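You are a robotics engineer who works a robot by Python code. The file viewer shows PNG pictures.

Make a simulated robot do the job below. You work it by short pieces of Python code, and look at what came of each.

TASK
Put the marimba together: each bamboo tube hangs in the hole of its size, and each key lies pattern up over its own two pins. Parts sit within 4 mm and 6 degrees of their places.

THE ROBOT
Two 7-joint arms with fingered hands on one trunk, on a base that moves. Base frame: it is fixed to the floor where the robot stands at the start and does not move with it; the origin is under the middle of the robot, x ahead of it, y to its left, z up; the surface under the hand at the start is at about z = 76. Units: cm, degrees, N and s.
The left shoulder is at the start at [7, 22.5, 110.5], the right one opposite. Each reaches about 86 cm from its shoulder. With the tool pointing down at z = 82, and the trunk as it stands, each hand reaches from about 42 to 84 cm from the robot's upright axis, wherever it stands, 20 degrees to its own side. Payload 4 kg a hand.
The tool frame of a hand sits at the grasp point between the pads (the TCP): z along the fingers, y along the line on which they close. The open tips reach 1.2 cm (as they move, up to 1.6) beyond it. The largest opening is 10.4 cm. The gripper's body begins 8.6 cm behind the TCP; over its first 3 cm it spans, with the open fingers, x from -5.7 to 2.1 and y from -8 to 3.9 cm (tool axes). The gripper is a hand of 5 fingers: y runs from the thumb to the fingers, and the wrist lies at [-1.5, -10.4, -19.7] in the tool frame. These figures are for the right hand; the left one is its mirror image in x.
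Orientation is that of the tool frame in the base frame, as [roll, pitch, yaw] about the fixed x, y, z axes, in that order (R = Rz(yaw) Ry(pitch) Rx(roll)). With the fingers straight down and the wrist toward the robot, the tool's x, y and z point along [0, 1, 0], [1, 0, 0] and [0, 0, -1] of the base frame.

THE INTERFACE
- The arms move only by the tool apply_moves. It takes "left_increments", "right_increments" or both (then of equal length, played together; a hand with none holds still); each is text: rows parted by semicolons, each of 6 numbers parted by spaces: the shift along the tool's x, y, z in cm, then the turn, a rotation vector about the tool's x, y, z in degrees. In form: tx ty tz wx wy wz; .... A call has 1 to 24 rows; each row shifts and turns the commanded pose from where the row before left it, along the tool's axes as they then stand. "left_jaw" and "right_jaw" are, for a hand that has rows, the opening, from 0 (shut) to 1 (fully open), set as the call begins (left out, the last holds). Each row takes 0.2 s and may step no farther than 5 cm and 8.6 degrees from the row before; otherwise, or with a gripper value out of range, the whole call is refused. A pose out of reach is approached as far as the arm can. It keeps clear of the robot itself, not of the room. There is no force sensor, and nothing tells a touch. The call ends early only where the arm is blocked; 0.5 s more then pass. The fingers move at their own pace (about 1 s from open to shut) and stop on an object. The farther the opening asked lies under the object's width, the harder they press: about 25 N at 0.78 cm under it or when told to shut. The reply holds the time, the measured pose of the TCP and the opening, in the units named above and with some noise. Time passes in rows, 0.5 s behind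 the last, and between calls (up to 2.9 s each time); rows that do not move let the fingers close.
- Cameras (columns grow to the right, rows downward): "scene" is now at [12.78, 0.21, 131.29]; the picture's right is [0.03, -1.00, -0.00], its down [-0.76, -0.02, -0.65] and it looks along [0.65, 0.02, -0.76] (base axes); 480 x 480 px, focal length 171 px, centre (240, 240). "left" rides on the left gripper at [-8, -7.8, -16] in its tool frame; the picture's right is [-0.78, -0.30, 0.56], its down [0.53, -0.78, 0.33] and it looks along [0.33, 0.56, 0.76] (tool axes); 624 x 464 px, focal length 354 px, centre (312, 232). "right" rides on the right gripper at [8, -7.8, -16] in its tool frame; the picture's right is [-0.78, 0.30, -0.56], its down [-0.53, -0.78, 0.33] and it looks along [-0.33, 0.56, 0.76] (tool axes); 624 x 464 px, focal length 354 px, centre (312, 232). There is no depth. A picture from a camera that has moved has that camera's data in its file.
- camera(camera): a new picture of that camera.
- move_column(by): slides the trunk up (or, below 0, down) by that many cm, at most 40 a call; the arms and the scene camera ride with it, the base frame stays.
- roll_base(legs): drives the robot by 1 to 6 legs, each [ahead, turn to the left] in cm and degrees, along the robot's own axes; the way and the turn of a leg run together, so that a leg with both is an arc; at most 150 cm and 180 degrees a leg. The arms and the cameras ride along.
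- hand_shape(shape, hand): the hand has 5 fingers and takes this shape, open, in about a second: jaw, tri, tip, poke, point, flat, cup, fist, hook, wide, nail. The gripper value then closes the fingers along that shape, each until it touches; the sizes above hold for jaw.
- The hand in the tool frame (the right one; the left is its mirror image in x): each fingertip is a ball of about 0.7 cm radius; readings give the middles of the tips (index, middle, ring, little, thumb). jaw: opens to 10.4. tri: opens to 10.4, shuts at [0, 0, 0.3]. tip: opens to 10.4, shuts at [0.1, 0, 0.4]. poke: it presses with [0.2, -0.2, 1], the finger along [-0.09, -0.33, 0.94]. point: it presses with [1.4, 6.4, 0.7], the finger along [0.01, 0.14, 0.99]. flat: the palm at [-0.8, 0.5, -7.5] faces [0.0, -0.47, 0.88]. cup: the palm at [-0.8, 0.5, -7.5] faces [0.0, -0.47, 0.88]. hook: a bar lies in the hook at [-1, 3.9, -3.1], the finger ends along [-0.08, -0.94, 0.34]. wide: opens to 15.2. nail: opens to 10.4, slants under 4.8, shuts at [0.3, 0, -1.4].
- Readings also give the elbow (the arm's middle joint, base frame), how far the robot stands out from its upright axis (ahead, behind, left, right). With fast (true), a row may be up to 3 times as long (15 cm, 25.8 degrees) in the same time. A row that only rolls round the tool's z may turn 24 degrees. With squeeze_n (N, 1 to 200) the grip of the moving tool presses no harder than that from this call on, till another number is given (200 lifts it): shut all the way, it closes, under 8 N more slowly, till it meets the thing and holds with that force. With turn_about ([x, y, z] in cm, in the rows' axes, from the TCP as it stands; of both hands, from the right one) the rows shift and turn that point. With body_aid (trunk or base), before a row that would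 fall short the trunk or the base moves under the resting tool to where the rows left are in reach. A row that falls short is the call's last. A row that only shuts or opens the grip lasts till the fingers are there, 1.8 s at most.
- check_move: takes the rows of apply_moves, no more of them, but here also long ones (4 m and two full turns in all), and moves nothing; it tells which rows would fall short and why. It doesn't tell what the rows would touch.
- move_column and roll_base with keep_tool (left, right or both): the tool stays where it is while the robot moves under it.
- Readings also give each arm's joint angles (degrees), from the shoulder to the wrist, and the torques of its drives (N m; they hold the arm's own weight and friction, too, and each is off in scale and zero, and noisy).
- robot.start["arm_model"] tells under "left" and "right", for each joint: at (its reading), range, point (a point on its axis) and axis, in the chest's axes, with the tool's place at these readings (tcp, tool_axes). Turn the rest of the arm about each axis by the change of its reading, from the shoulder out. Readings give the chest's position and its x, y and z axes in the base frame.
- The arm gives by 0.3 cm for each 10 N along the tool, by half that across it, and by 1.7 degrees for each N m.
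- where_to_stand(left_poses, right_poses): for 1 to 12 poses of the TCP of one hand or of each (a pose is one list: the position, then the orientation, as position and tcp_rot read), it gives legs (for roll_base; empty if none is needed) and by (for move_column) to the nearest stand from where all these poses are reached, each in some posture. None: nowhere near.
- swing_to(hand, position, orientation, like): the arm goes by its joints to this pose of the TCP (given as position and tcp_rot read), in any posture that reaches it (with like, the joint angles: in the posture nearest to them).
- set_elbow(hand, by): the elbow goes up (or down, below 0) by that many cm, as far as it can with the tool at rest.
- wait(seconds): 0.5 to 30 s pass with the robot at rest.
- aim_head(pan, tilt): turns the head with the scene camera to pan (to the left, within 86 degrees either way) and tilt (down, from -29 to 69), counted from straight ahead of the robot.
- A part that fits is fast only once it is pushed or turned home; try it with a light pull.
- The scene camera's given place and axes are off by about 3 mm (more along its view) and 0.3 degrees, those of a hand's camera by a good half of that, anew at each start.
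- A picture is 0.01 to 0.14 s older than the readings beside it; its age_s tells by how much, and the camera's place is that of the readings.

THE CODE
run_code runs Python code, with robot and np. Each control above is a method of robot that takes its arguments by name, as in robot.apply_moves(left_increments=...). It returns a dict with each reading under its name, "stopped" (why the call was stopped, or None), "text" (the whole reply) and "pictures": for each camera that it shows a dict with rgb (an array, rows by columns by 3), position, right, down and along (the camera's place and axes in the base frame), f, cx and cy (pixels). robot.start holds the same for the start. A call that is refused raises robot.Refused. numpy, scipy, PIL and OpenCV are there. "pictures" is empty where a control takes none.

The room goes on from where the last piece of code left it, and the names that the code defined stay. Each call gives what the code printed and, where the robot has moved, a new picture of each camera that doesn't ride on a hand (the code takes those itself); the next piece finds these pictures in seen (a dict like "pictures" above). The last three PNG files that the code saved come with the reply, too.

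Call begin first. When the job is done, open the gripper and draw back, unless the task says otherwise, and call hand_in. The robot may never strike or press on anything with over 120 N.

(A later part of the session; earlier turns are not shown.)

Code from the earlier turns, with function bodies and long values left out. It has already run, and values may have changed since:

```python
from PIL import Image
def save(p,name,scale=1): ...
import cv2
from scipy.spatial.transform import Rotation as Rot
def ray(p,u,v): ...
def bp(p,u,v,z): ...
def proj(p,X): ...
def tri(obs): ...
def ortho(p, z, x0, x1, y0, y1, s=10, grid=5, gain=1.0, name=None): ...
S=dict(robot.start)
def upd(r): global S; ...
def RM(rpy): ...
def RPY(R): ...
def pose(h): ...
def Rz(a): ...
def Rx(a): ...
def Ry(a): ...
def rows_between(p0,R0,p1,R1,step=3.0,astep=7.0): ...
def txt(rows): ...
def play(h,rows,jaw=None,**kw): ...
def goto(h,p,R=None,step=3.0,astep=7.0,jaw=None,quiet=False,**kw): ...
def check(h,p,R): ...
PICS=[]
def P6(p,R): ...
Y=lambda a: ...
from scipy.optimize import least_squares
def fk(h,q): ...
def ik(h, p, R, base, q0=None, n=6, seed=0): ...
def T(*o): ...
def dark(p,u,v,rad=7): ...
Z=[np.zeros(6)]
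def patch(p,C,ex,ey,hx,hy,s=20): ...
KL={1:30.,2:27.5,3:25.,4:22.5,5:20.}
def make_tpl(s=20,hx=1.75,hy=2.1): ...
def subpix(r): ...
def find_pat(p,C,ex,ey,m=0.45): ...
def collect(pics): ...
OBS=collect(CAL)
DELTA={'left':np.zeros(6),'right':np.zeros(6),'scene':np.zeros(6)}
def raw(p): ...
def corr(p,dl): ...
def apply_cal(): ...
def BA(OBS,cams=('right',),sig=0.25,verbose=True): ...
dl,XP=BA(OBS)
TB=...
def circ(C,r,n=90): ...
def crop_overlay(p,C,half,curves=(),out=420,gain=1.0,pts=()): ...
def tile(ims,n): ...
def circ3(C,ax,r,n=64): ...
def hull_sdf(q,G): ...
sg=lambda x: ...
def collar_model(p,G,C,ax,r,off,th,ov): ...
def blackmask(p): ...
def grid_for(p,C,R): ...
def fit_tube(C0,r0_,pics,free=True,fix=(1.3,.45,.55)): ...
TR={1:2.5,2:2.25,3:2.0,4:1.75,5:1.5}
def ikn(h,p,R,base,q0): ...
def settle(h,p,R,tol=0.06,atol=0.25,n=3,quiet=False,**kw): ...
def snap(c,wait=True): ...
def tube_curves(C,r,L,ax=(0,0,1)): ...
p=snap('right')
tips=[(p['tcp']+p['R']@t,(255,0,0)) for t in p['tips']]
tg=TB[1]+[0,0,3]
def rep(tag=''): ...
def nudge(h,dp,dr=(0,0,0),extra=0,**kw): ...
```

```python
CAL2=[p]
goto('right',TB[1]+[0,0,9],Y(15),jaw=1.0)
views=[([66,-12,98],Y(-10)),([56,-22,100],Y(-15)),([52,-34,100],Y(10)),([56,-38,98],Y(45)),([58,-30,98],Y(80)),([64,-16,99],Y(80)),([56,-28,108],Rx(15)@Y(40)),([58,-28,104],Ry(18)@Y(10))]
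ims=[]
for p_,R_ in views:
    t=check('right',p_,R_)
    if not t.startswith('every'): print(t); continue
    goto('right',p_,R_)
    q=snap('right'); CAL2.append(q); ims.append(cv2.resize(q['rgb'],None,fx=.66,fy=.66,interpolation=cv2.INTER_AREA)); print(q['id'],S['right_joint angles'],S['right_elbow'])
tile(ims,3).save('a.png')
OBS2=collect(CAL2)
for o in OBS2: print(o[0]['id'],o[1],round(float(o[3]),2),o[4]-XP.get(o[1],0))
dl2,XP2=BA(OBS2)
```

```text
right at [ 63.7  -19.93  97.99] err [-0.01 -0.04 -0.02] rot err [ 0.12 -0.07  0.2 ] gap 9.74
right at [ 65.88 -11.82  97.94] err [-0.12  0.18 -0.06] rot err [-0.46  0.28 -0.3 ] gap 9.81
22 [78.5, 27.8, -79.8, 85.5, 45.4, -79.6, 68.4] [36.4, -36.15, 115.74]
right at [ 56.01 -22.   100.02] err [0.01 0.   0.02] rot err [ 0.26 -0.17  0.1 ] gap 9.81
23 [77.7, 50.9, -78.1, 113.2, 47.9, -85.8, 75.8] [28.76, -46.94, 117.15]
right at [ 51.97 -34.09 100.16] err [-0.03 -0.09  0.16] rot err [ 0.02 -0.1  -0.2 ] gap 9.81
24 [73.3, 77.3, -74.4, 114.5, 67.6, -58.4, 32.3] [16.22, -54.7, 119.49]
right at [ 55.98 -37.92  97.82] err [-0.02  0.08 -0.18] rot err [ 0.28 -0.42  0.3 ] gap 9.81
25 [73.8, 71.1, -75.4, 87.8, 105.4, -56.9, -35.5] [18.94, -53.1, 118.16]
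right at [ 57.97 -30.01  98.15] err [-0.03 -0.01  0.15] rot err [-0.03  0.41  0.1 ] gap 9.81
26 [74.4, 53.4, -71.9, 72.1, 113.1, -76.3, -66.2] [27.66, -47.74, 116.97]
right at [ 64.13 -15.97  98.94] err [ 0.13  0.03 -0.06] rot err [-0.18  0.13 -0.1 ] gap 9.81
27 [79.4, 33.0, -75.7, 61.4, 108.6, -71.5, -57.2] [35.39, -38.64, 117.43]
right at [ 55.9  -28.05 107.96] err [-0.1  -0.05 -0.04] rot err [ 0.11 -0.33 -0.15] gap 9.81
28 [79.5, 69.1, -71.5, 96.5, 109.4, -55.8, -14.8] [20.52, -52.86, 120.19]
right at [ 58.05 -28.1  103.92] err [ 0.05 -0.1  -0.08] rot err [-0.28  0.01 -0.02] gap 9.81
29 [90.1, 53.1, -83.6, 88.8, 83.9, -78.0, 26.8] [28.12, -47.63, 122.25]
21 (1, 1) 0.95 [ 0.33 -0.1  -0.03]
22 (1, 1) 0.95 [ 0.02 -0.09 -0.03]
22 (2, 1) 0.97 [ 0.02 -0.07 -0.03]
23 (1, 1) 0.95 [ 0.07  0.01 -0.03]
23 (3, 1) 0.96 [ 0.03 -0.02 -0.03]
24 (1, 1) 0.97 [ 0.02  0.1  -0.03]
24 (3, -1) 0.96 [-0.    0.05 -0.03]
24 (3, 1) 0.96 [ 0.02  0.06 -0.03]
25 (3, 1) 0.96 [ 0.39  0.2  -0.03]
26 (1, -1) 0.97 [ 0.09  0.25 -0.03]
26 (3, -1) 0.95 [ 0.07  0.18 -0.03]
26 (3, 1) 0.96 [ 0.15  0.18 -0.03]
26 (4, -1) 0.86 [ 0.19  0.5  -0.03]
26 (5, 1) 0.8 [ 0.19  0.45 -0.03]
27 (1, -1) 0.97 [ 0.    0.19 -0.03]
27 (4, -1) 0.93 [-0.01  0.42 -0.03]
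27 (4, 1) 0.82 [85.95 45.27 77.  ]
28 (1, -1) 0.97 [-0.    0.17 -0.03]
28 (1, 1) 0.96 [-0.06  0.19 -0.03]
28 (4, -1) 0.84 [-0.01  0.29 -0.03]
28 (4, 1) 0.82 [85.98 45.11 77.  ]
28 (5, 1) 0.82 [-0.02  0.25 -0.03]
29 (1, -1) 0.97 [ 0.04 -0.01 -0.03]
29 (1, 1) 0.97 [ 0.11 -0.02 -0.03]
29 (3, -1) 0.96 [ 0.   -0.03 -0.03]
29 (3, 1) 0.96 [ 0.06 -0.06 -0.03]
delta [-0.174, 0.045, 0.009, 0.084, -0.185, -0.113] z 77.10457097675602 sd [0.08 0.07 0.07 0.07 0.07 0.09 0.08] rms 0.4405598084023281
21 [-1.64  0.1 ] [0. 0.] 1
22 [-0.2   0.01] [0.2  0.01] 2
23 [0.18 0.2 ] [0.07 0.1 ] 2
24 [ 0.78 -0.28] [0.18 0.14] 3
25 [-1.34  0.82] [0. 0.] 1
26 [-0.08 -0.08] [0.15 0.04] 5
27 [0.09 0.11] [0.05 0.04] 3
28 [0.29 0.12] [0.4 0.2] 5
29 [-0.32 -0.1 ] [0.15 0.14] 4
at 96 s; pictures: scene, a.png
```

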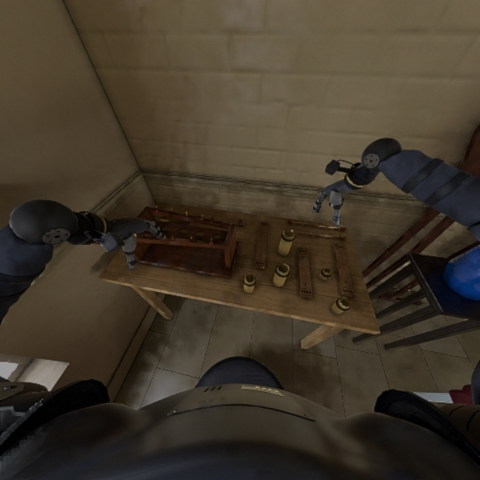

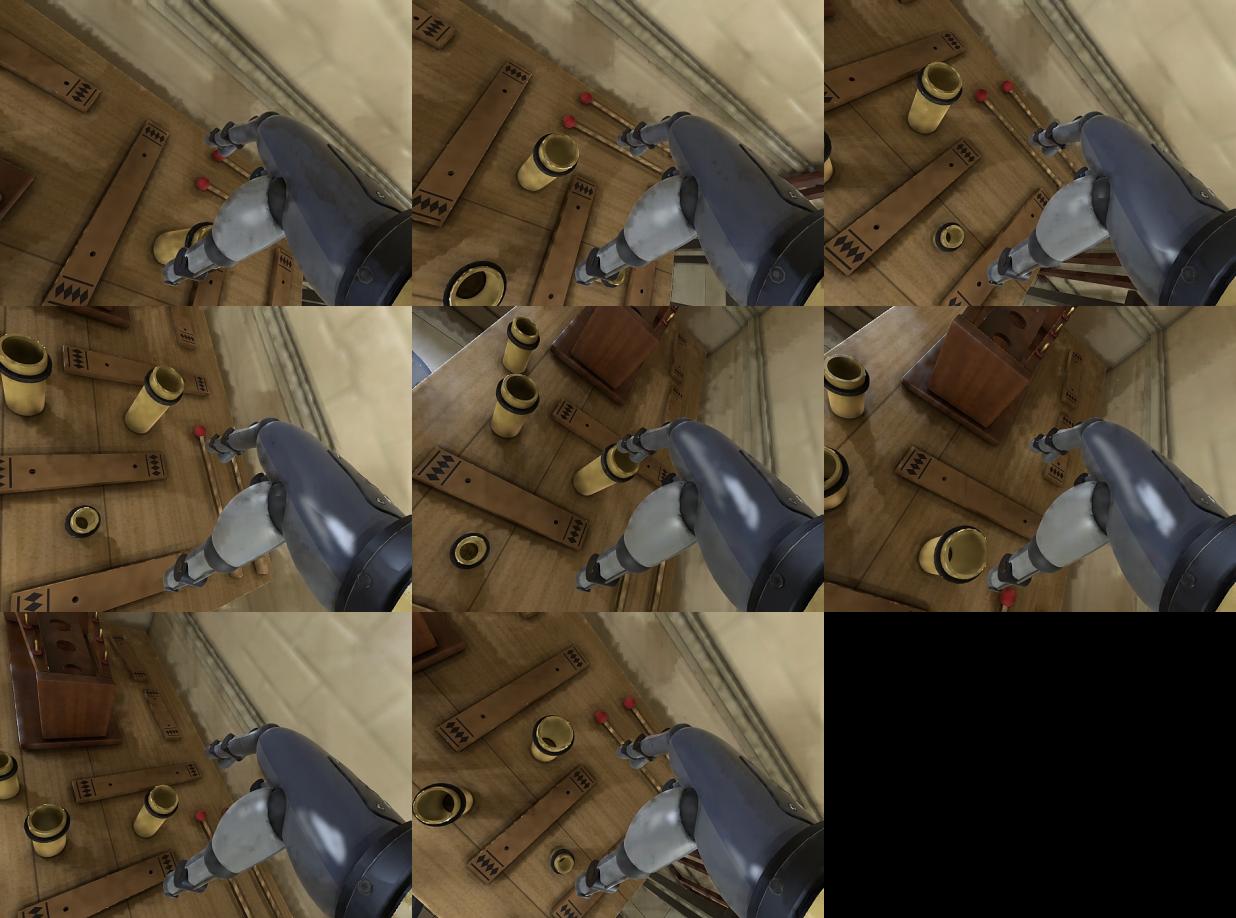

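```python
dl2,XP=BA(OBS+OBS2,verbose=False); DELTA['right']=dl2['right']; apply_cal()
TL={1:13.0,2:11.0,3:8.9,4:7.0,5:5.4}
def classes(p):
    if 'cls' in p: return p['cls']
    im=p['rgb'].astype(np.float32); ims=cv2.GaussianBlur(im,(0,0),0.5)
    R_,G_,B_=ims[...,0],ims[...,1],ims[...,2]
    K=np.clip((22-(R_-B_))/16,0,1)*np.clip((90-R_)/20,0,1)
    Yl=np.clip((G_/(R_+1)-0.755)/0.07,0,1)*np.clip((R_-B_-8)/12,0,1)
    F=((B_>R_-2)&(B_>62))|((B_>R_+6)&(B_>36))
    F=cv2.morphologyEx(F.astype(np.uint8),cv2.MORPH_OPEN,np.ones((4,4),np.uint8))
    F=cv2.dilate(cv2.morphologyEx(F,cv2.MORPH_CLOSE,np.ones((9,9),np.uint8)),np.ones((7,7),np.uint8))>0
    p['cls']=(K,Yl,F); return p['cls']
def tube_sdfs(p,G,C,ax,r,L,off=1.3,th=.55,ov=.42):
    A=hull_sdf(proj(p,np.vstack([circ3(C-ax*off,ax,r+ov),circ3(C-ax*(off+th),ax,r+ov)])),G)
    B=hull_sdf(proj(p,np.vstack([circ3(C-ax*off,ax,r),circ3(C-.1*ax,ax,r),circ3(C,ax,r-.1)])),G)
    D=hull_sdf(proj(p,np.vstack([circ3(C-ax*off,ax,r),circ3(C-ax*(L-.15),ax,r),circ3(C-ax*L,ax,r-.15)])),G)
    return A,B,D
def fit_tube1(p,k,C0,ax0=(0,0,1),sz=0.1,stilt=0.05,Lvis=None,bands=(7,4,3)):
    K,Yl,F=classes(p); r=TR[k]; L=TL[k]; ax0=np.array(ax0,float)
    def un(x): return x[:3],Rot.from_rotvec(np.radians([x[3],x[4],0])).as_matrix()@ax0
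    x=np.r_[C0,0,0]
    for band in bands:
        C,ax=un(x); q=proj(p,np.vstack([circ3(C+ax,ax,r+1.3),circ3(C-ax*(L+1),ax,r+1.3)]))
        lo=np.maximum(np.floor(q.min(0)).astype(int),0);hi=np.minimum(np.ceil(q.max(0)).astype(int),[623,463])
        xx,yy=np.meshgrid(np.arange(lo[0],hi[0]),np.arange(lo[1],hi[1])); G=np.stack([xx.ravel(),yy.ravel()],1)
        A,B,D=tube_sdfs(p,G+.5,C,ax,r,L)
        m=((np.abs(B)<band)|((np.abs(A)<band)&(B>0))|((np.abs(D)<band)&(A>0)))&~F[G[:,1],G[:,0]]
        G=G[m]; k_=K[G[:,1],G[:,0]]; y_=Yl[G[:,1],G[:,0]]
        def f(x):
            C,ax=un(x); A,B,D=tube_sdfs(p,G+.5,C,ax,r,L); w=band/3
            a_,b_,d_=sg(A/w),sg(B/w),sg(D/w)
            return np.r_[a_*(1-b_)-k_,b_+(1-b_)*(1-a_)*d_-y_,(x[2]-C0[2])/sz,x[3:]/stilt]
        s=least_squares(f,x,x_scale=[.1,.1,.1,.5,.5],max_nfev=25); x=s.x
    C,ax=un(x); return C,ax,float(np.sqrt(np.mean(s.fun[:-3]**2)))
p=PICS[21]
K,Yl,F=classes(p); Image.fromarray((np.stack([Yl,K,F],-1)*255).astype(np.uint8)).save('b.png')
for sz in (0.01,1):
    C,ax,e=fit_tube1(p,1,TB[1],sz=sz); print(C,ax,e)
Image.fromarray(crop_overlay(p,TB[1],120,tube_curves(C,2.5,13,ax),out=900)).save('a.png')
for k,ids in {1:[23,24,25,27,28,29],2:[25,26,28,29],3:[26,18,19],4:[8],5:[24,25,26,29]}.items():
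    for i in ids:
        C,ax,e=fit_tube1(PICS[i],k,TB[k],sz=0.3); print(k,i,C,round(e,2))
```

```text
delta [-0.145, 0.073, -0.045, 0.056, -0.141, 0.039] z 77.07031851059007 sd [0.07 0.05 0.06 0.06 0.06 0.05 0.07] rms 0.5179197262692593
[ 63.8  -19.93  89.03] [-0.  0.  1.] 0.22457077966113503
[ 63.7  -19.87  89.34] [-0.  0.  1.] 0.19624000819439935
1 23 [ 63.62 -19.71  89.18] 0.18
1 24 [ 63.46 -19.82  89.19] 0.17
1 25 [ 63.83 -19.8   89.16] 0.17
1 27 [ 63.68 -19.74  89.08] 0.19
1 28 [ 63.6  -19.69  89.01] 0.17
1 29 [ 63.67 -19.84  89.16] 0.2
2 25 [ 47.63 -15.68  87.2 ] 0.26
2 26 [ 47.51 -15.73  87.15] 0.34
2 28 [ 47.46 -15.48  86.94] 0.23
2 29 [ 47.55 -15.61  87.22] 0.33
3 26 [44.47 -8.14 90.05] 0.46
3 18 [44.11 -3.75 85.77] 0.38
3 19 [44.41 -4.04 86.34] 0.45
4 8 [ 36.54 -36.24  83.58] 0.35
5 24 [ 49.99 -34.85  81.9 ] 0.26
5 25 [ 50.27 -34.97  81.99] 0.32
5 26 [ 50.15 -35.    81.97] 0.27
5 29 [ 50.15 -34.88  81.94] 0.28
at 96 s; pictures: b.png, a.png
```

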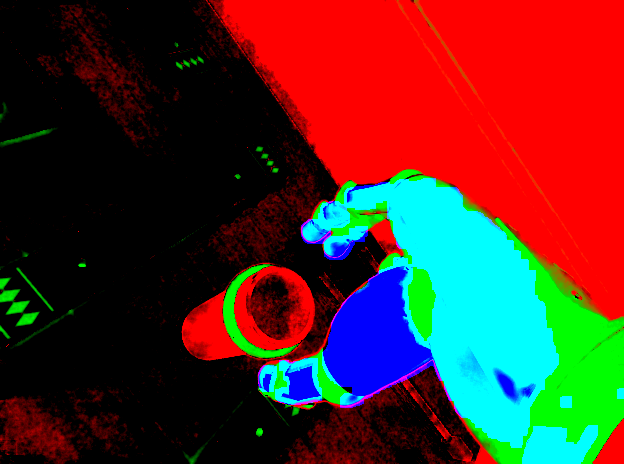

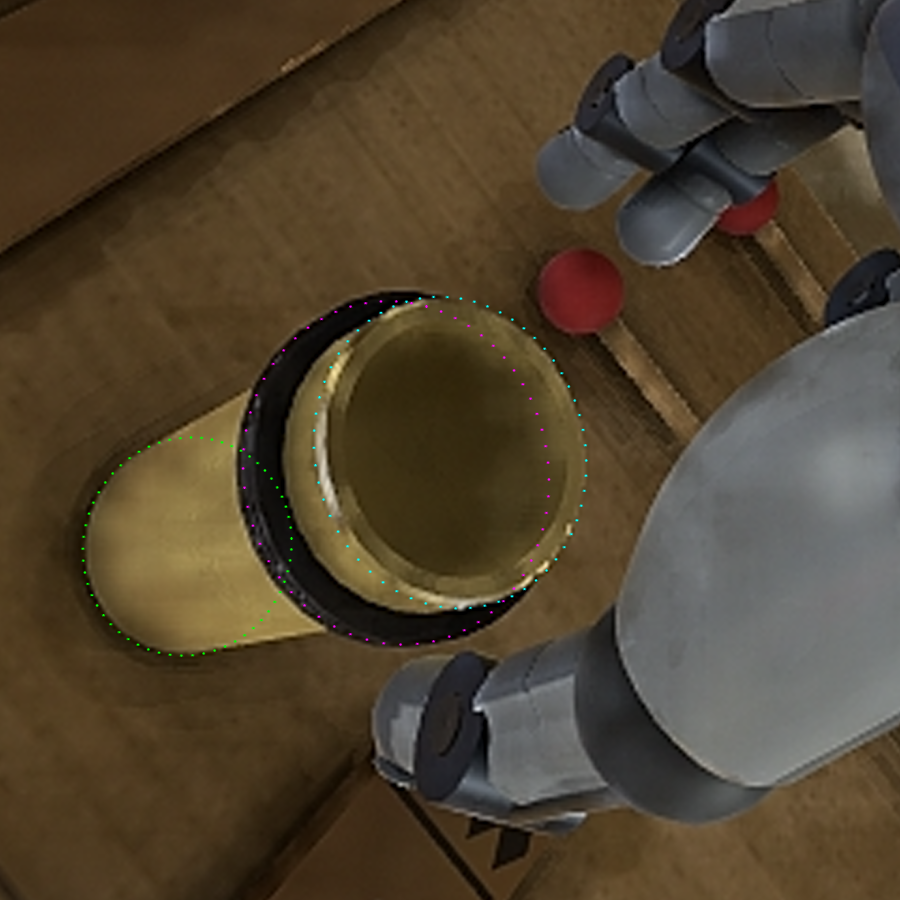

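```python
def settle(h,p,R,tol=0.1,atol=0.35,n=4,quiet=False,gain=0.6,**kw):
    p=np.array(p,float)
    for i in range(n):
        p1,R1=pose(h); e=p-p1; ea=np.degrees(Rot.from_matrix(R@R1.T).as_rotvec())
        if np.linalg.norm(e)<tol and np.linalg.norm(ea)<atol: break
        g=gain if np.linalg.norm(e)<0.5 else 1
        nudge(h,e*g,ea*g if np.linalg.norm(ea)>0.2 else (0,0,0),extra=1,**kw)
    p1,R1=pose(h)
    if not quiet: print(h,'settled',p1,'err',p1-p,np.degrees(Rot.from_matrix(R1@R.T).as_rotvec()),'gap',S[h+'_finger_gap'])
def show_tube(p,k,C,ax,name='a.png',half=130,extra=(),gain=1.3):
    tips=[(p['tcp']+p['R']@t,(255,0,0)) for t in p['tips'][[0,1,4]]]
    Image.fromarray(crop_overlay(p,C-np.array(ax)*TL[k]*.3,half,tube_curves(C,TR[k],TL[k],ax)+list(extra),out=910,pts=tips,gain=gain)).save(name)
k=1; Rg=Y(15); TB[1]=np.array([63.68,-19.83,89.18])
goto('right',TB[k]+[0,0,6],Rg,jaw=(2*TR[k]+2.0)/10.4)
goto('right',TB[k]+[0,0,1.6],Rg,step=1.5)
settle('right',TB[k]+[0,0,1.6],Rg)
p=snap('right'); C,ax,e=fit_tube1(p,k,TB[k],sz=0.15); print(C,e)
show_tube(p,k,C,ax)
```

```text
right at [ 63.57 -19.58  95.33] err [-0.11  0.25  0.15] rot err [0.02 0.32 0.1 ] gap 7.08
right at [ 63.7  -19.95  90.84] err [ 0.02 -0.12  0.06] rot err [ 0.27 -0.24 -0.4 ] gap 7.11
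right settled [ 63.66 -19.82  90.84] err [-0.02  0.01  0.06] [-0.02 -0.32  0.  ] gap 7.11
[ 63.69 -19.68  89.19] 0.21645269264264944
at 101 s; pictures: scene, a.png
```

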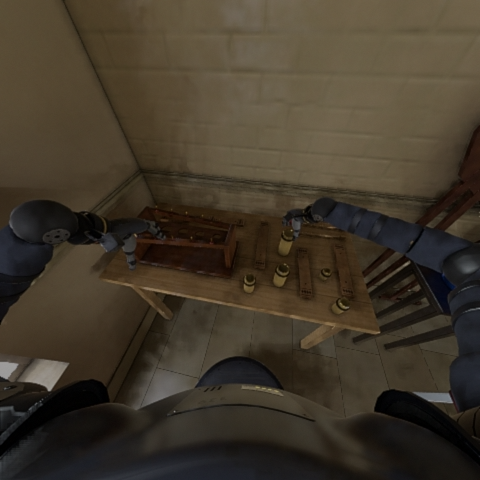

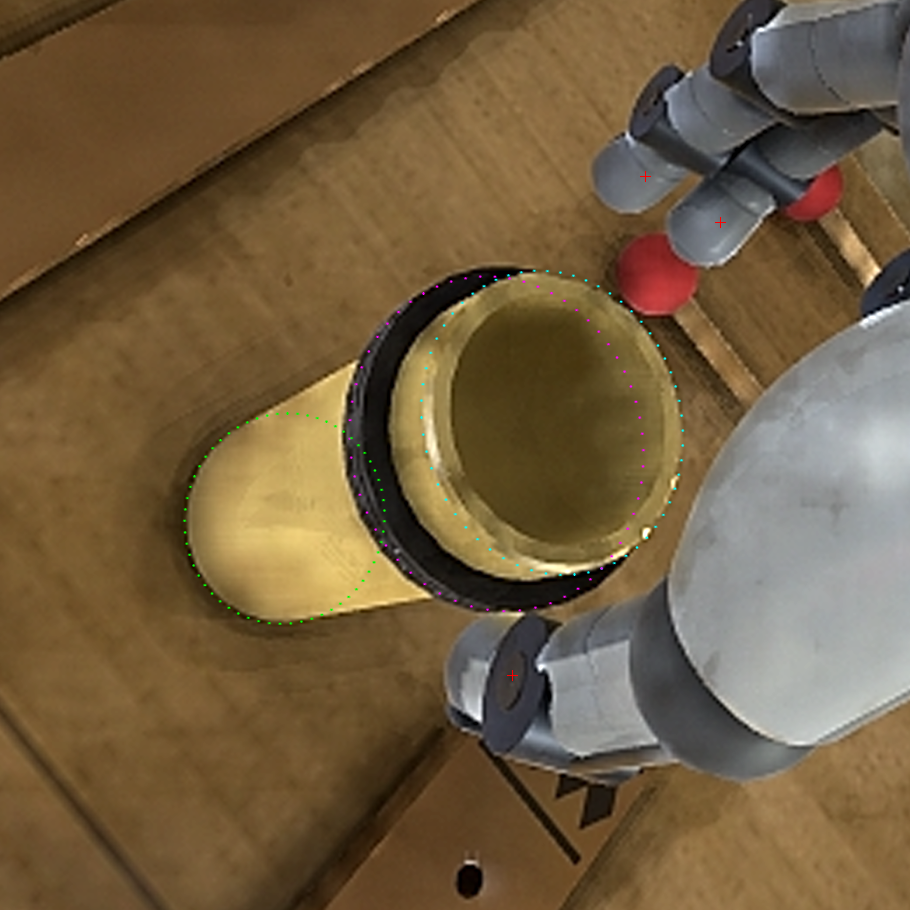

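```python
tt=[]
for i in range(6):
    upd(robot.wait(seconds=0.5)); tt.append(S['right_fingertips'])
tt=np.array(tt); print(tt.mean(0),tt.std(0))
p=snap('right'); tm=tt.mean(0)
ims=[]
for dlt in (np.zeros(6),dl['right'],dl2['right']):
    q=dict(p); q.update(corr(p,dlt))
    for grp in ([0,1],[4]):
        cs=[]
        for j in grp:
            X=p['tcp']+p['R']@tm[j]; cs.append((circ3(X,X-q['position'],0.7,80),(255,255,0)))
        Cc=p['tcp']+p['R']@tm[grp].mean(0)
        ims.append(crop_overlay(q,Cc,35,cs,out=420))
tile(ims[0::2]+ims[1::2],3).save('a.png')
```

```text
[[ 0.79  4.19  0.38]
 [-0.88  4.25  0.33]
 [-2.6  -0.65 -5.59]
 [-3.69 -0.83 -6.15]
 [ 0.04 -4.19  0.35]] [[0. 0. 0.]
 [0. 0. 0.]
 [0. 0. 0.]
 [0. 0. 0.]
 [0. 0. 0.]]
at 105 s; pictures: scene, a.png
```

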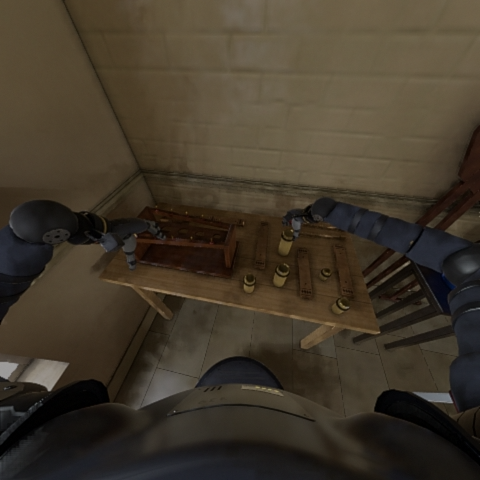

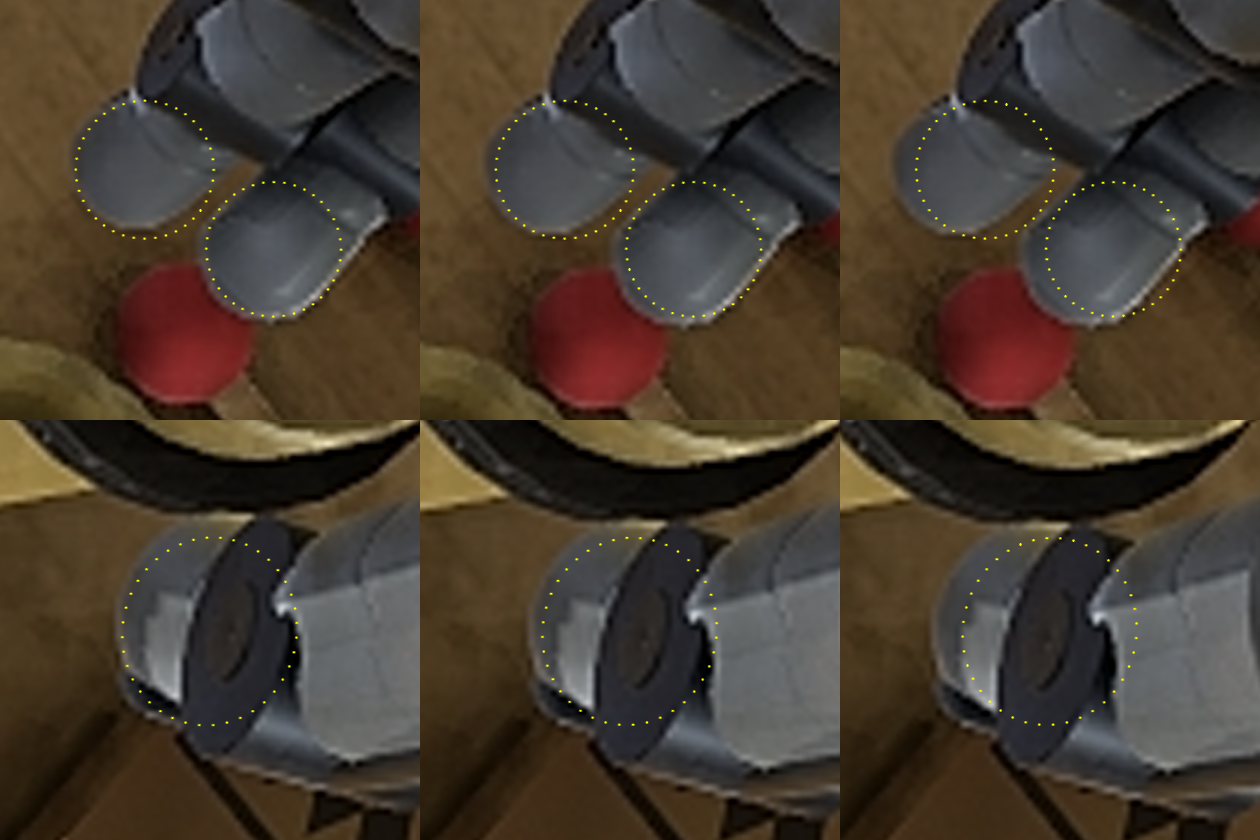

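```python
DELTA['right']=dl['right']; apply_cal()
C,ax,e=fit_tube1(p,k,TB[k],sz=0.15); print(C,e,p['tcp'])
tg=np.r_[C[:2],89.05]
goto('right',tg,Rg,step=0.6)
settle('right',tg,Rg)
play('right',Z,jaw=(2*TR[k]+0.7)/10.4)
p=snap('right'); C,ax,e=fit_tube1(p,k,C,sz=0.15); print(C,e,p['tcp'],S['right_finger_gap'])
show_tube(p,k,C,ax)
```

```text
[ 63.77 -19.76  89.24] 0.21230202749327665 [ 63.66 -19.82  90.84]
right at [ 63.73 -19.83  88.87] err [-0.04 -0.07 -0.18] rot err [-0.01  0.41  0.  ] gap 7.11
right settled [ 63.83 -19.71  88.98] err [ 0.06  0.05 -0.07] [ 0.29  0.08 -0.5 ] gap 7.11
[ 63.57 -19.81  89.31] 0.2606678530102063 [ 63.84 -19.72  88.99] 5.76
at 110 s; pictures: scene, a.png
```

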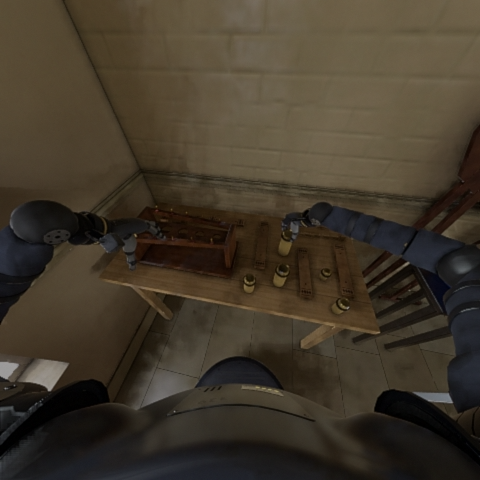

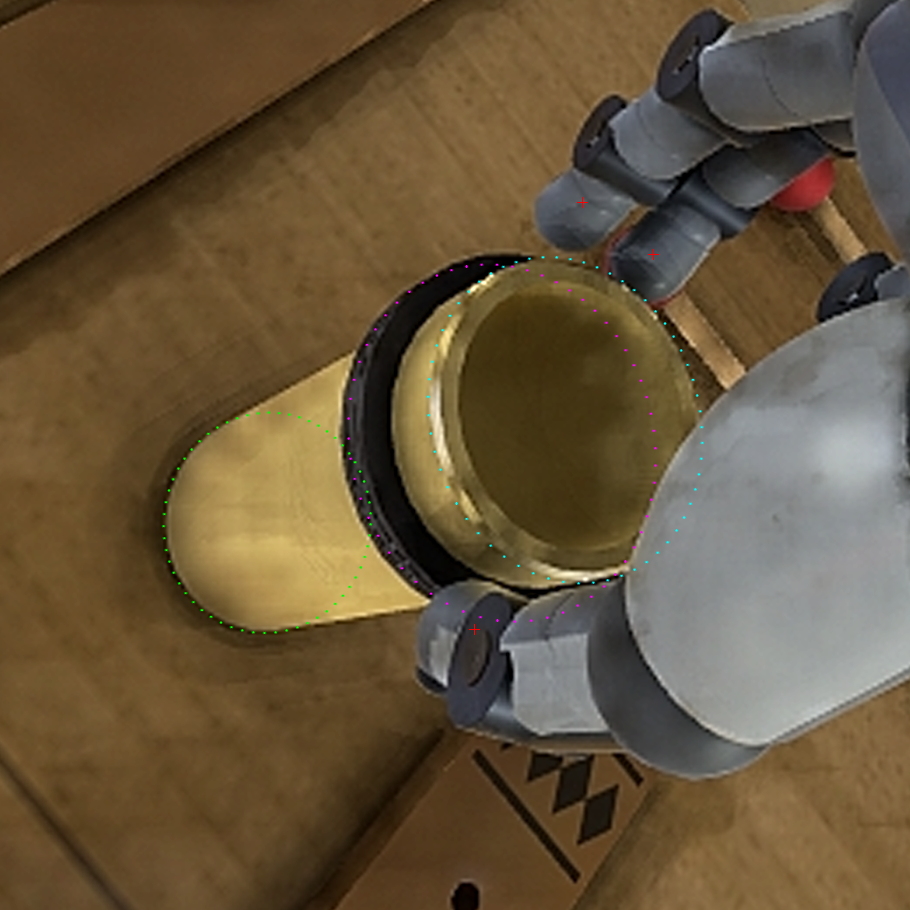

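```python
nudge('right',(-0.17,-0.06,0.08),extra=1); print(pose('right')[0])
play('right',Z,jaw=0.0,squeeze_n=12)
print(S['right_finger_gap'],S['right_fingertips'],pose('right')[0])
p=snap('right'); C,ax,e=fit_tube1(p,k,C,sz=0.15,stilt=1); print(C,ax,e,p['tcp'])
show_tube(p,k,C,ax,'a.png')
def inhand(p,C,ax): return p['R'].T@(C-p['tcp']),p['R'].T@ax
ih=inhand(p,C,ax); print(ih)
goto('right',pose('right')[0]+[0,0,3],Rg,step=0.6)
p=snap('right'); C,ax,e=fit_tube1(p,k,p['tcp']+p['R']@ih[0],p['R']@ih[1],sz=0.15,stilt=2); ih=inhand(p,C,ax); print(ih,e,S['right_finger_gap'])
show_tube(p,k,C,ax,'b.png')
```

```text
[ 63.71 -19.85  89.16]
4.3 [[0.85, 2.87, 0.44], [-0.88, 2.82, 0.41], [-2.58, -0.66, -5.65], [-3.62, -0.88, -6.31], [0.04, -3.03, 0.3]] [ 63.74 -19.85  89.16]
[ 63.6  -19.78  89.35] [ 0.   -0.01  1.  ] 0.2320848440923575 [ 63.73 -19.85  89.17]
(array([ 0.1 , -0.11, -0.18]), array([-0.,  0., -1.]))
right at [ 63.68 -19.75  92.24] err [-0.05  0.1   0.07] rot err [-0.29 -0.08  0.  ] gap 4.15
(array([ 0.12, -0.23, -0.06]), array([-0.03,  0.01, -1.  ])) 0.2380735151859955 4.15
at 114 s; pictures: scene, a.png, b.png
```

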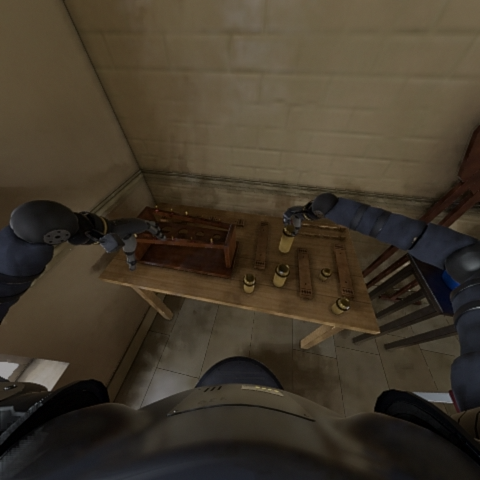

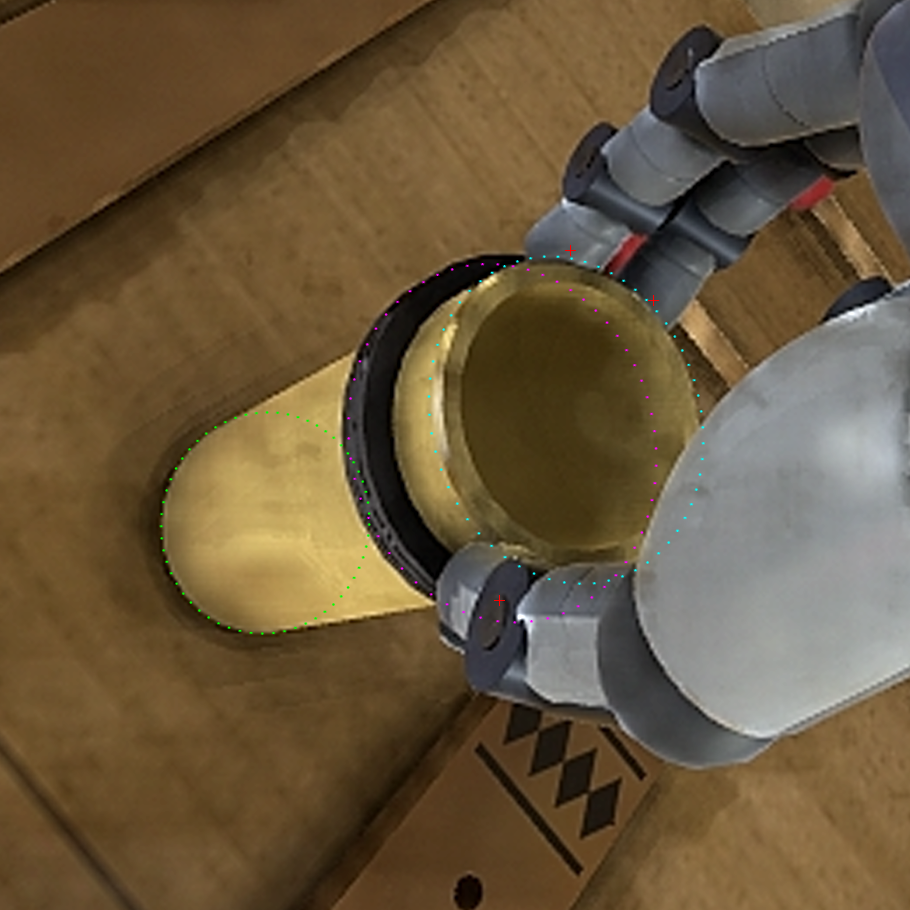

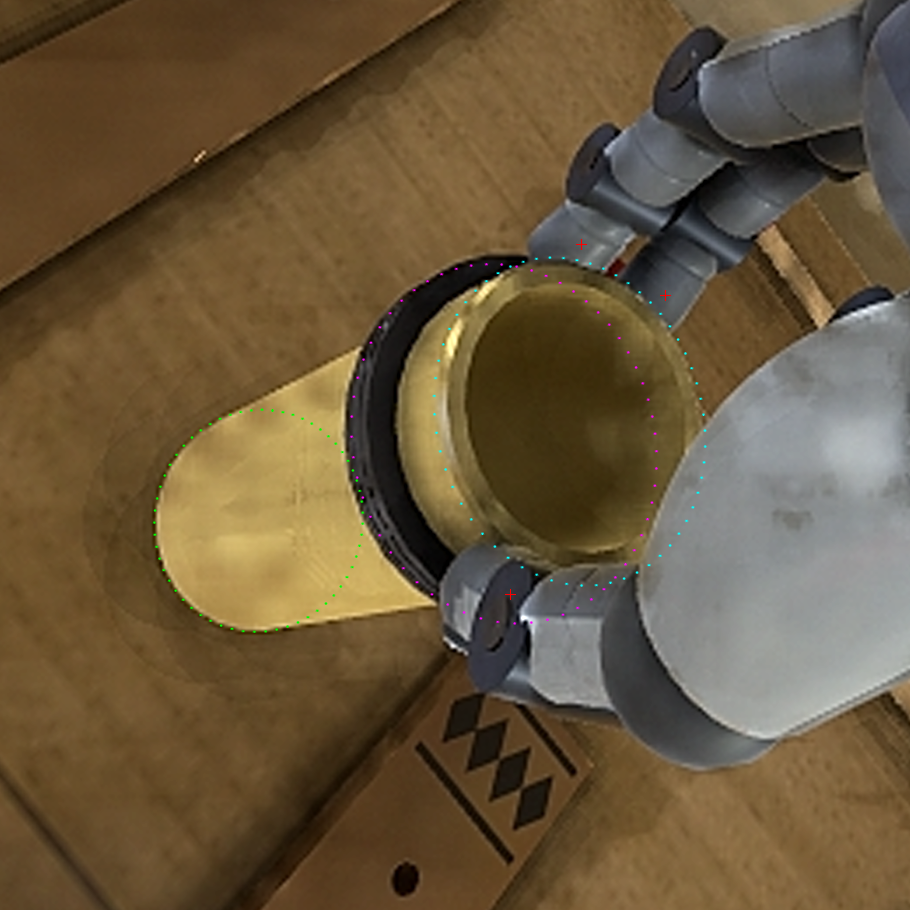

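```python
goto('right',np.r_[pose('right')[0][:2],112],Rg,step=2)
goto('right',[56,-10,112],Y(-15),step=2,astep=5)
print(S['right_joint angles'],S['right_finger_gap'],S['left_position'],S['left_elbow'],S['stands out'])
r=upd(robot.roll_base(legs=[[14,35]])); print(r['text'])
p=snap('right'); save(p,'a.png',2)
C,ax,e=fit_tube1(p,k,p['tcp']+p['R']@ih[0],p['R']@ih[1],sz=0.15,stilt=2); print(inhand(p,C,ax),e)
```

```text
right at [ 63.77 -19.76 111.93] err [ 0.06  0.02 -0.07] rot err [0.12 0.34 0.  ] gap 4.09
right at [ 55.85 -10.07 111.94] err [-0.15 -0.07 -0.06] rot err [-0.32 -0.43  0.2 ] gap 4.09
[100.4, 31.5, -85.3, 105.9, 63.7, -96.1, 85.8] 4.09 [42.06, 27.09, 104.1] [14.64, 51.29, 107.64] [61.9, 27.0, 59.5, 44.3]
time_s: 121.0
left_position: [31.4, 50.72, 104.07]
left_tcp_rot: [179.8, -0.1, 105.6]
left_finger_gap: 10.37
left_shape: jaw
left_fingertips: [[-0.65, 5.75, 0.26], [1.1, 5.96, 0.37], [2.86, 5.96, 0.08], [4.32, 5.74, -1.88], [0.02, -5.95, 0.22]]
left_joint angles: [20.9, 61.1, -4.3, 136.7, 65.2, -89.2, 25.8]
left_joint torques: [7.25, 9.25, 5.52, -0.52, -0.45, 0.84, -0.25]
left_elbow: [-5.37, 54.34, 107.53]
right_position: [64.27, 28.89, 111.95]
right_tcp_rot: [179.8, 0.2, 111.1]
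right_finger_gap: 4.07
right_shape: tri
right_fingertips: [[1.0, 2.6, 0.37], [-0.91, 2.57, 0.28], [-2.45, -0.5, -6.56], [-3.66, -0.61, -7.06], [-0.11, -3.11, 0.33]]
right_joint angles: [100.3, 31.5, -85.2, 105.9, 63.8, -96.1, 85.7]
right_joint torques: [16.66, -0.55, 7.25, -0.85, -0.78, 0.04, 0.05]
right_elbow: [64.24, -5.95, 127.29]
trunk travel left (down, up): [-71.4, 22.6]
robot x, y, heading: [13.27, 3.95, 35.9]
stands out: [62.0, 27.0, 59.5, 44.3]
chest position: [13.05, 4.2, 121.98]
chest axes: [[0.8102, 0.5861, -0.0003], [-0.5861, 0.8102, -0.0006], [-0.0001, 0.0007, 1.0]]
head pan, tilt: [1.6, 49.3]
(array([ 0.06, -0.34, -0.27]), array([ 0.04, -0.01, -1.  ])) 0.23649683495661672
at 122 s; pictures: scene, a.png
```

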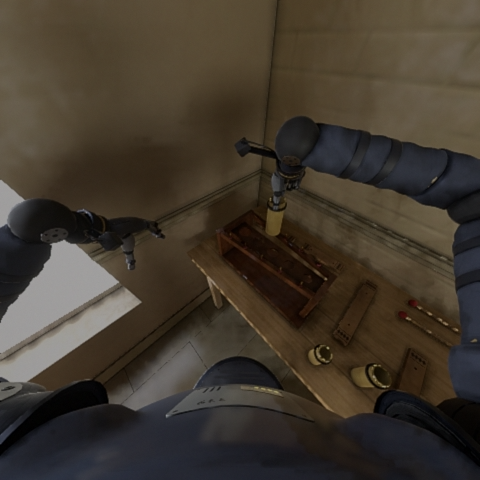

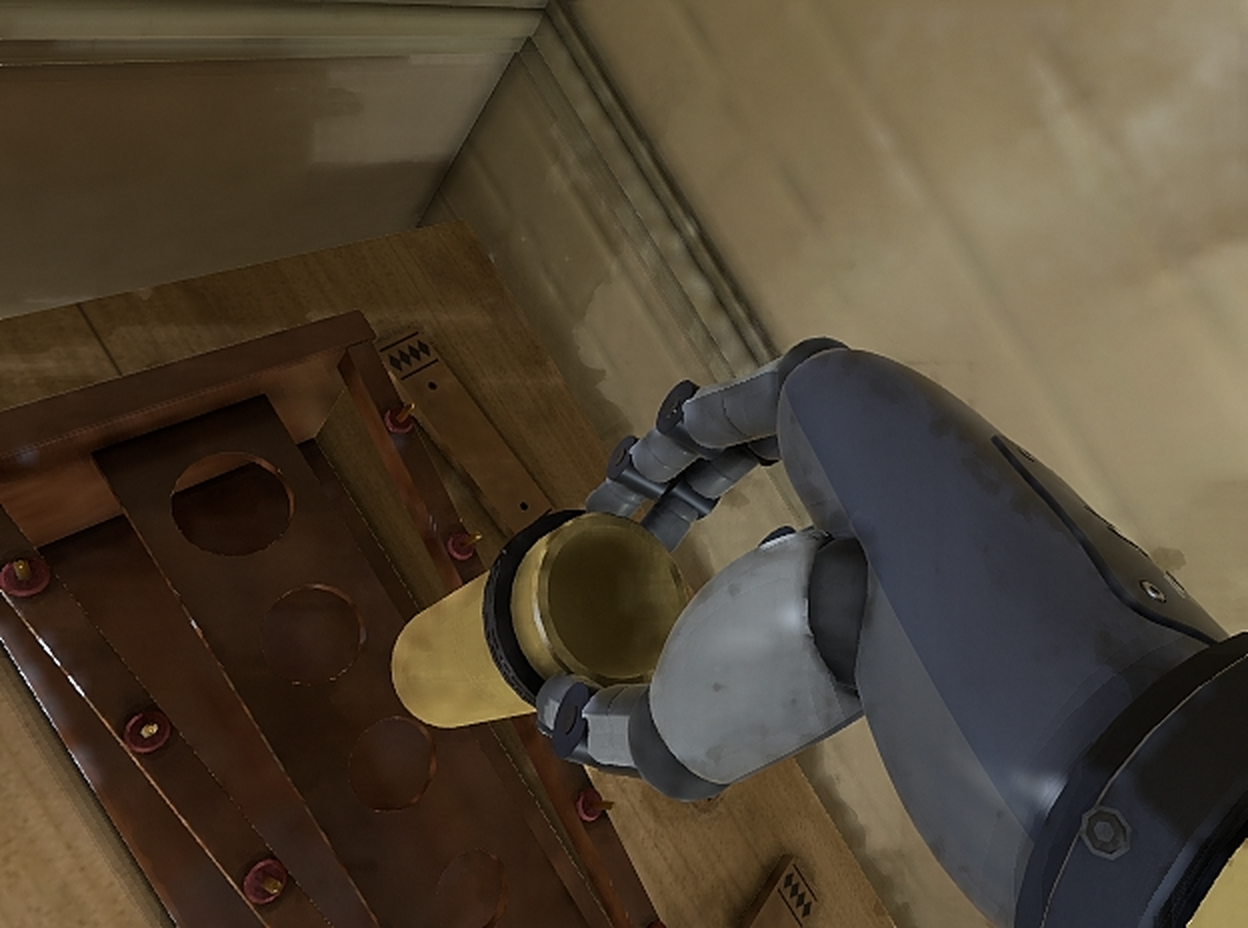

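```python
FR=dict(x=62.0,y=25.3,th=-9.2,pitch=7.42,zp=90.9,zw=93.95,zt=95.85,rw=0.78,hw=0.35,rp=0.24)
def fpt(u,v,z,F=None):
    F=F or FR; R=Rz(F['th']); return np.array([F['x'],F['y'],0])+R@np.array([v,u,0])+[0,0,z]
def hole(k,F=None): F=F or FR; return fpt((3-k)*F['pitch'],0,F['zp'],F)
def pin(k,s,z=None,F=None): F=F or FR; return fpt((3-k)*F['pitch'],s*0.276*KL[k],F['zw'] if z is None else z,F)
HR={k:TR[k]+0.13 for k in TR}
def frame_curves(F=None):
    F=F or FR; cs=[]
    for k in range(1,6):
        cs.append((circ(hole(k,F),HR[k],140),(255,255,0)))
        for s in (-1,1):
            cs.append((circ(pin(k,s,None,F),F['rw'],40),(0,255,255))); cs.append((circ(pin(k,s,F['zt']-.15,F),F['rp'],16),(0,255,0)))
    return cs
def overlay(p,curves,box=(0,0,624,464),sc=2,gain=1.6,pts=()):
    im=cv2.resize(p['rgb'][box[1]:box[3],box[0]:box[2]],None,fx=sc,fy=sc,interpolation=cv2.INTER_CUBIC)
    im=(255*np.clip(im/255.*gain,0,1)**0.85).astype(np.uint8)
    for cv_,col in curves:
        if ((cv_-p['position'])@p['along']).min()<2: continue
        q=(proj(p,cv_)-box[:2])*sc-.5
        for a_ in q[::2]: cv2.circle(im,(int(a_[0]*16),int(a_[1]*16)),12,col,-1,cv2.LINE_AA,4)
    for X,col in pts:
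        q=(proj(p,X)-box[:2])*sc-.5
        cv2.drawMarker(im,(int(round(q[0])),int(round(q[1]))),col,cv2.MARKER_CROSS,10,1)
    return Image.fromarray(im)
overlay(p,frame_curves(),(0,150,350,464),4).save('a.png')
for uv in [(30,586),(135,740),(250,885),(392,425),(454,548),(585,810),(100,640),(190,790),(440,520),(148,731),(272,885)]:
    print(uv,p['rgb'][uv[1]//2,uv[0]//2])
```

```text
(30, 586) [41 14 12]
(135, 740) [41 13 10]
(250, 885) [66 29 27]
(392, 425) [47 16 13]
(454, 548) [47 14 13]
(585, 810) [35  5  2]
(100, 640) [42 25 14]
(190, 790) [45 26 15]
(440, 520) [47 29 17]
(148, 731) [144 115  60]
(272, 885) [70 42  9]
at 122 s; pictures: a.png
```

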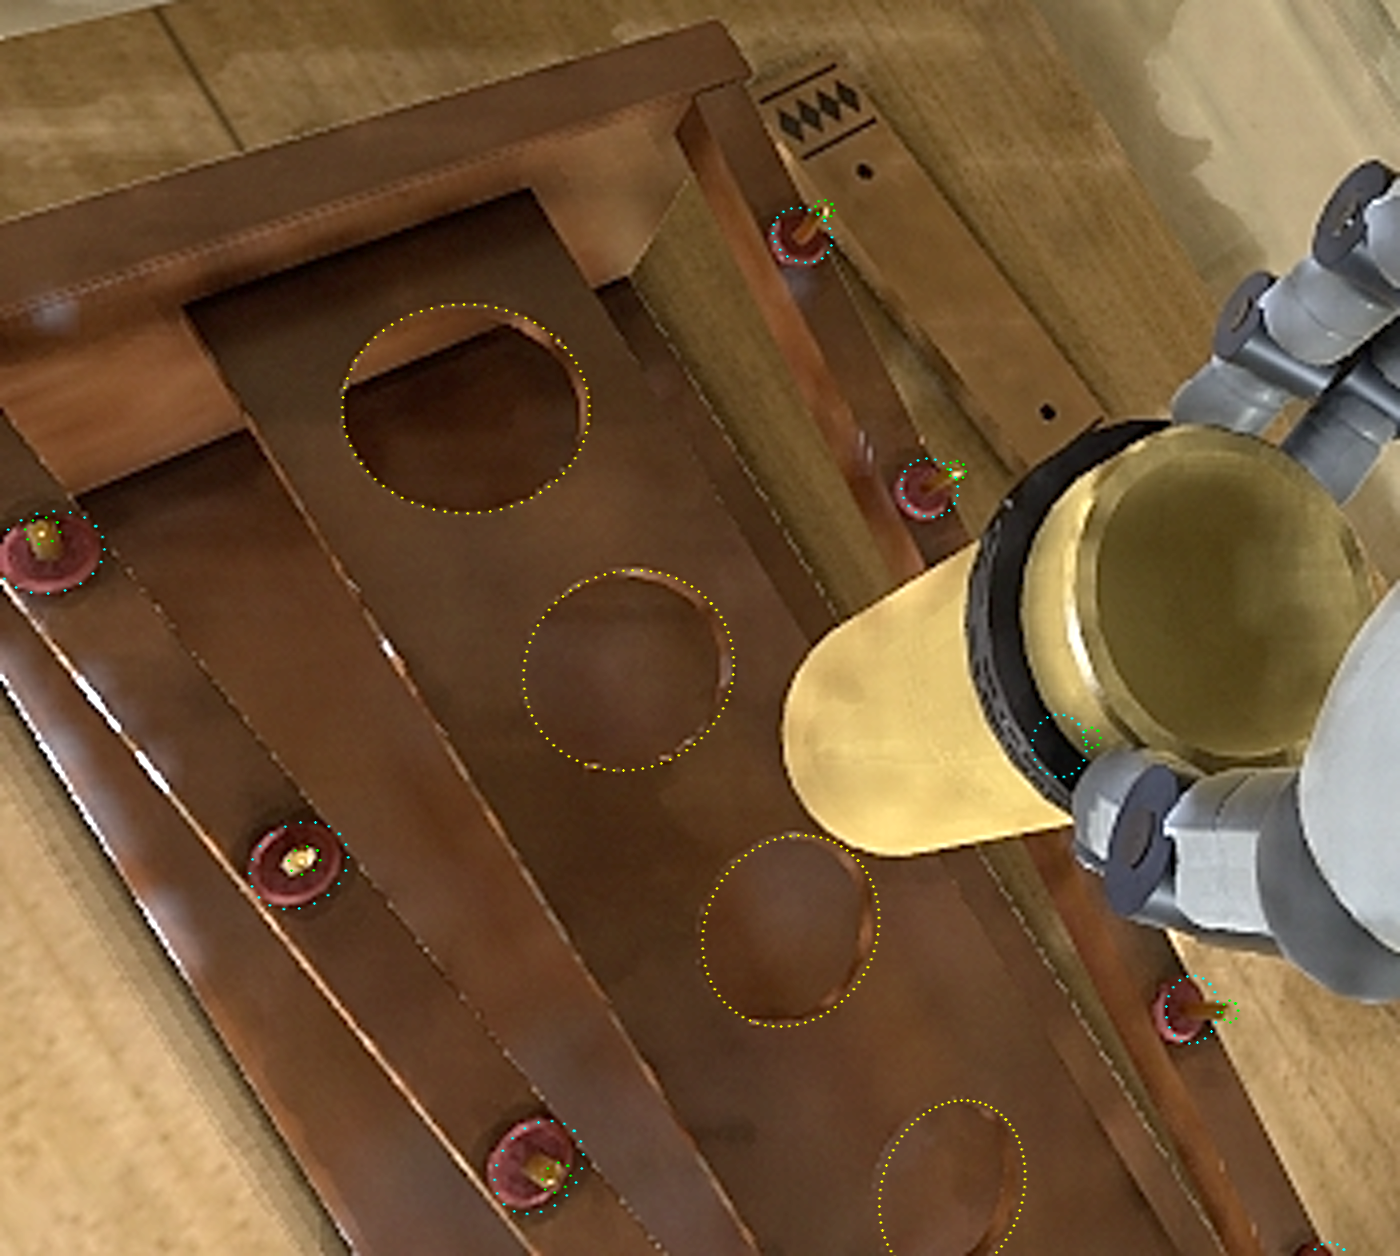

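```python
def redmask(p):
    if 'red' in p: return p['red']
    im=cv2.GaussianBlur(p['rgb'].astype(np.float32),(0,0),0.6); R_,G_,B_=im[...,0],im[...,1],im[...,2]
    p['red']=np.clip((0.2-(G_-B_)/(R_+1))/0.13,0,1)*np.clip(((R_-G_)/(R_+1)-0.3)/0.15,0,1)*np.clip((R_-18)/8,0,1)
    return p['red']
def washer_model(p,G,W,F,w=1):
    A=hull_sdf(proj(p,np.vstack([circ(W,F['rw'],32),circ(W-[0,0,F['hw']],F['rw'],32)])),G)
    B=hull_sdf(proj(p,np.vstack([circ(W,F['rp'],16),circ(W+[0,0,1.7],F['rp'],16)])),G)
    return sg(A/w)*sg(-B/w)
def find_washers(p,F=None,thr=0.75,search=5):
    F=F or FR; M=redmask(p); out=[]
    for k in range(1,6):
        for s in (-1,1):
            W=pin(k,s,None,F)
            if (W-p['position'])@p['along']<3: continue
            q=proj(p,circ(W,F['rw']+.25,16)); lo=np.floor(q.min(0)).astype(int)-2; hi=np.ceil(q.max(0)).astype(int)+2
            if lo[0]<0 or lo[1]<0 or hi[0]>623 or hi[1]>463: continue
            xx,yy=np.meshgrid(np.arange(lo[0],hi[0]),np.arange(lo[1],hi[1])); G=np.stack([xx.ravel(),yy.ravel()],1)+.5
            t=washer_model(p,G,W,F).reshape(xx.shape).astype(np.float32)
            Mp=np.pad(M,search); im=Mp[lo[1]:hi[1]+2*search,lo[0]:hi[0]+2*search]
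            r=cv2.matchTemplate(im.astype(np.float32),t,cv2.TM_CCOEFF_NORMED); i,j,sc=subpix(r)
            if sc>thr: out.append((k,s,proj(p,W)+[i-search,j-search],float(sc)))
    return out
def frame_fit(p,F=None,verbose=True,thr=0.75):
    F=F or FR; ws=find_washers(p,F,thr)
    def mk(x): G=dict(F); G['x']+=x[0];G['y']+=x[1];G['th']+=x[2]; G['zw']+=x[3];G['zp']+=x[3];G['zt']+=x[3]; return G
    def f(x):
        G=mk(x); return np.concatenate([(proj(p,pin(k,s,None,G))-uv)/0.4 for k,s,uv,sc in ws]+[x/[.3,.3,.2,.12]])
    s=least_squares(f,np.zeros(4),loss='soft_l1')
    if verbose: print('frame',s.x,[(k,s_,round(sc,2)) for k,s_,uv,sc in ws],'res px',s.fun[:-4]*.4)
    return mk(s.x)
Fv=frame_fit(p); PH=[p]
ih=inhand(p,C,ax)
Rp=Y(20)
def tcp_for_bottom(B,R,ih,k): return np.array(B)-R@(ih[0]-ih[1]*TL[k])
tg=tcp_for_bottom(hole(1)+[0,0,7],Rp,ih,1)
goto('right',tg,Rp,step=1.5)
p=snap('right'); PH.append(p); Fv=frame_fit(p)
C,ax,e=fit_tube1(p,k,p['tcp']+p['R']@ih[0],p['R']@ih[1],sz=0.1,stilt=2); ih=inhand(p,C,ax); print(ih,e,'bottom-hole',C-ax*TL[k]-hole(k,Fv))
tg=tcp_for_bottom(hole(1,Fv)+[0,0,2],Rp,ih,1)
goto('right',tg,Rp,step=1)
p=snap('right'); PH.append(p); Fv=frame_fit(p)
C,ax,e=fit_tube1(p,k,p['tcp']+p['R']@ih[0],p['R']@ih[1],sz=0.1,stilt=2); ih=inhand(p,C,ax); print(ih,e,'bottom-hole',C-ax*TL[k]-hole(k,Fv),ax,S['right_finger_gap'])
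overlay(p,frame_curves(Fv)+tube_curves(C,TR[k],TL[k],ax),(30,170,380,464),4).save('a.png')
```

```text
frame [-0.04  0.05 -0.18 -0.29] [(1, 1, 0.84), (2, -1, 0.89), (2, 1, 0.91), (3, -1, 0.92), (4, 1, 0.88)] res px [ 0.07 -0.47  0.26  0.13 -0.04 -0.13 -0.15  0.32 -0.07 -0.12]
right at [ 64.54  40.26 110.6 ] err [ 0.06 -0.18 -0.02] rot err [ 0.07 -0.19 -0.1 ] gap 4.06
frame [-0.04 -0.11 -0.1  -0.22] [(1, -1, 0.92), (3, 1, 0.89)] res px [-0.15  0.03  0.32 -0.1 ]
(array([ 0.07, -0.31, -0.11]), array([ 0.03,  0.01, -1.  ])) 0.2476259461299423 bottom-hole [-0.06  0.03  7.03]
right at [ 64.48  40.43 105.54] err [-0.16  0.2  -0.03] rot err [ 0.07 -0.19 -0.1 ] gap 4.06
frame [-0.1  -0.14 -0.12 -0.36] [(1, -1, 0.92), (3, 1, 0.89)] res px [-0.11  0.03  0.26 -0.12]
(array([-0.14, -0.24, -0.02]), array([ 0.03,  0.01, -1.  ])) 0.26137635548971994 bottom-hole [0.04 0.11 2.04] [-0.    0.03  1.  ] 4.06
at 127 s; pictures: scene, a.png
```

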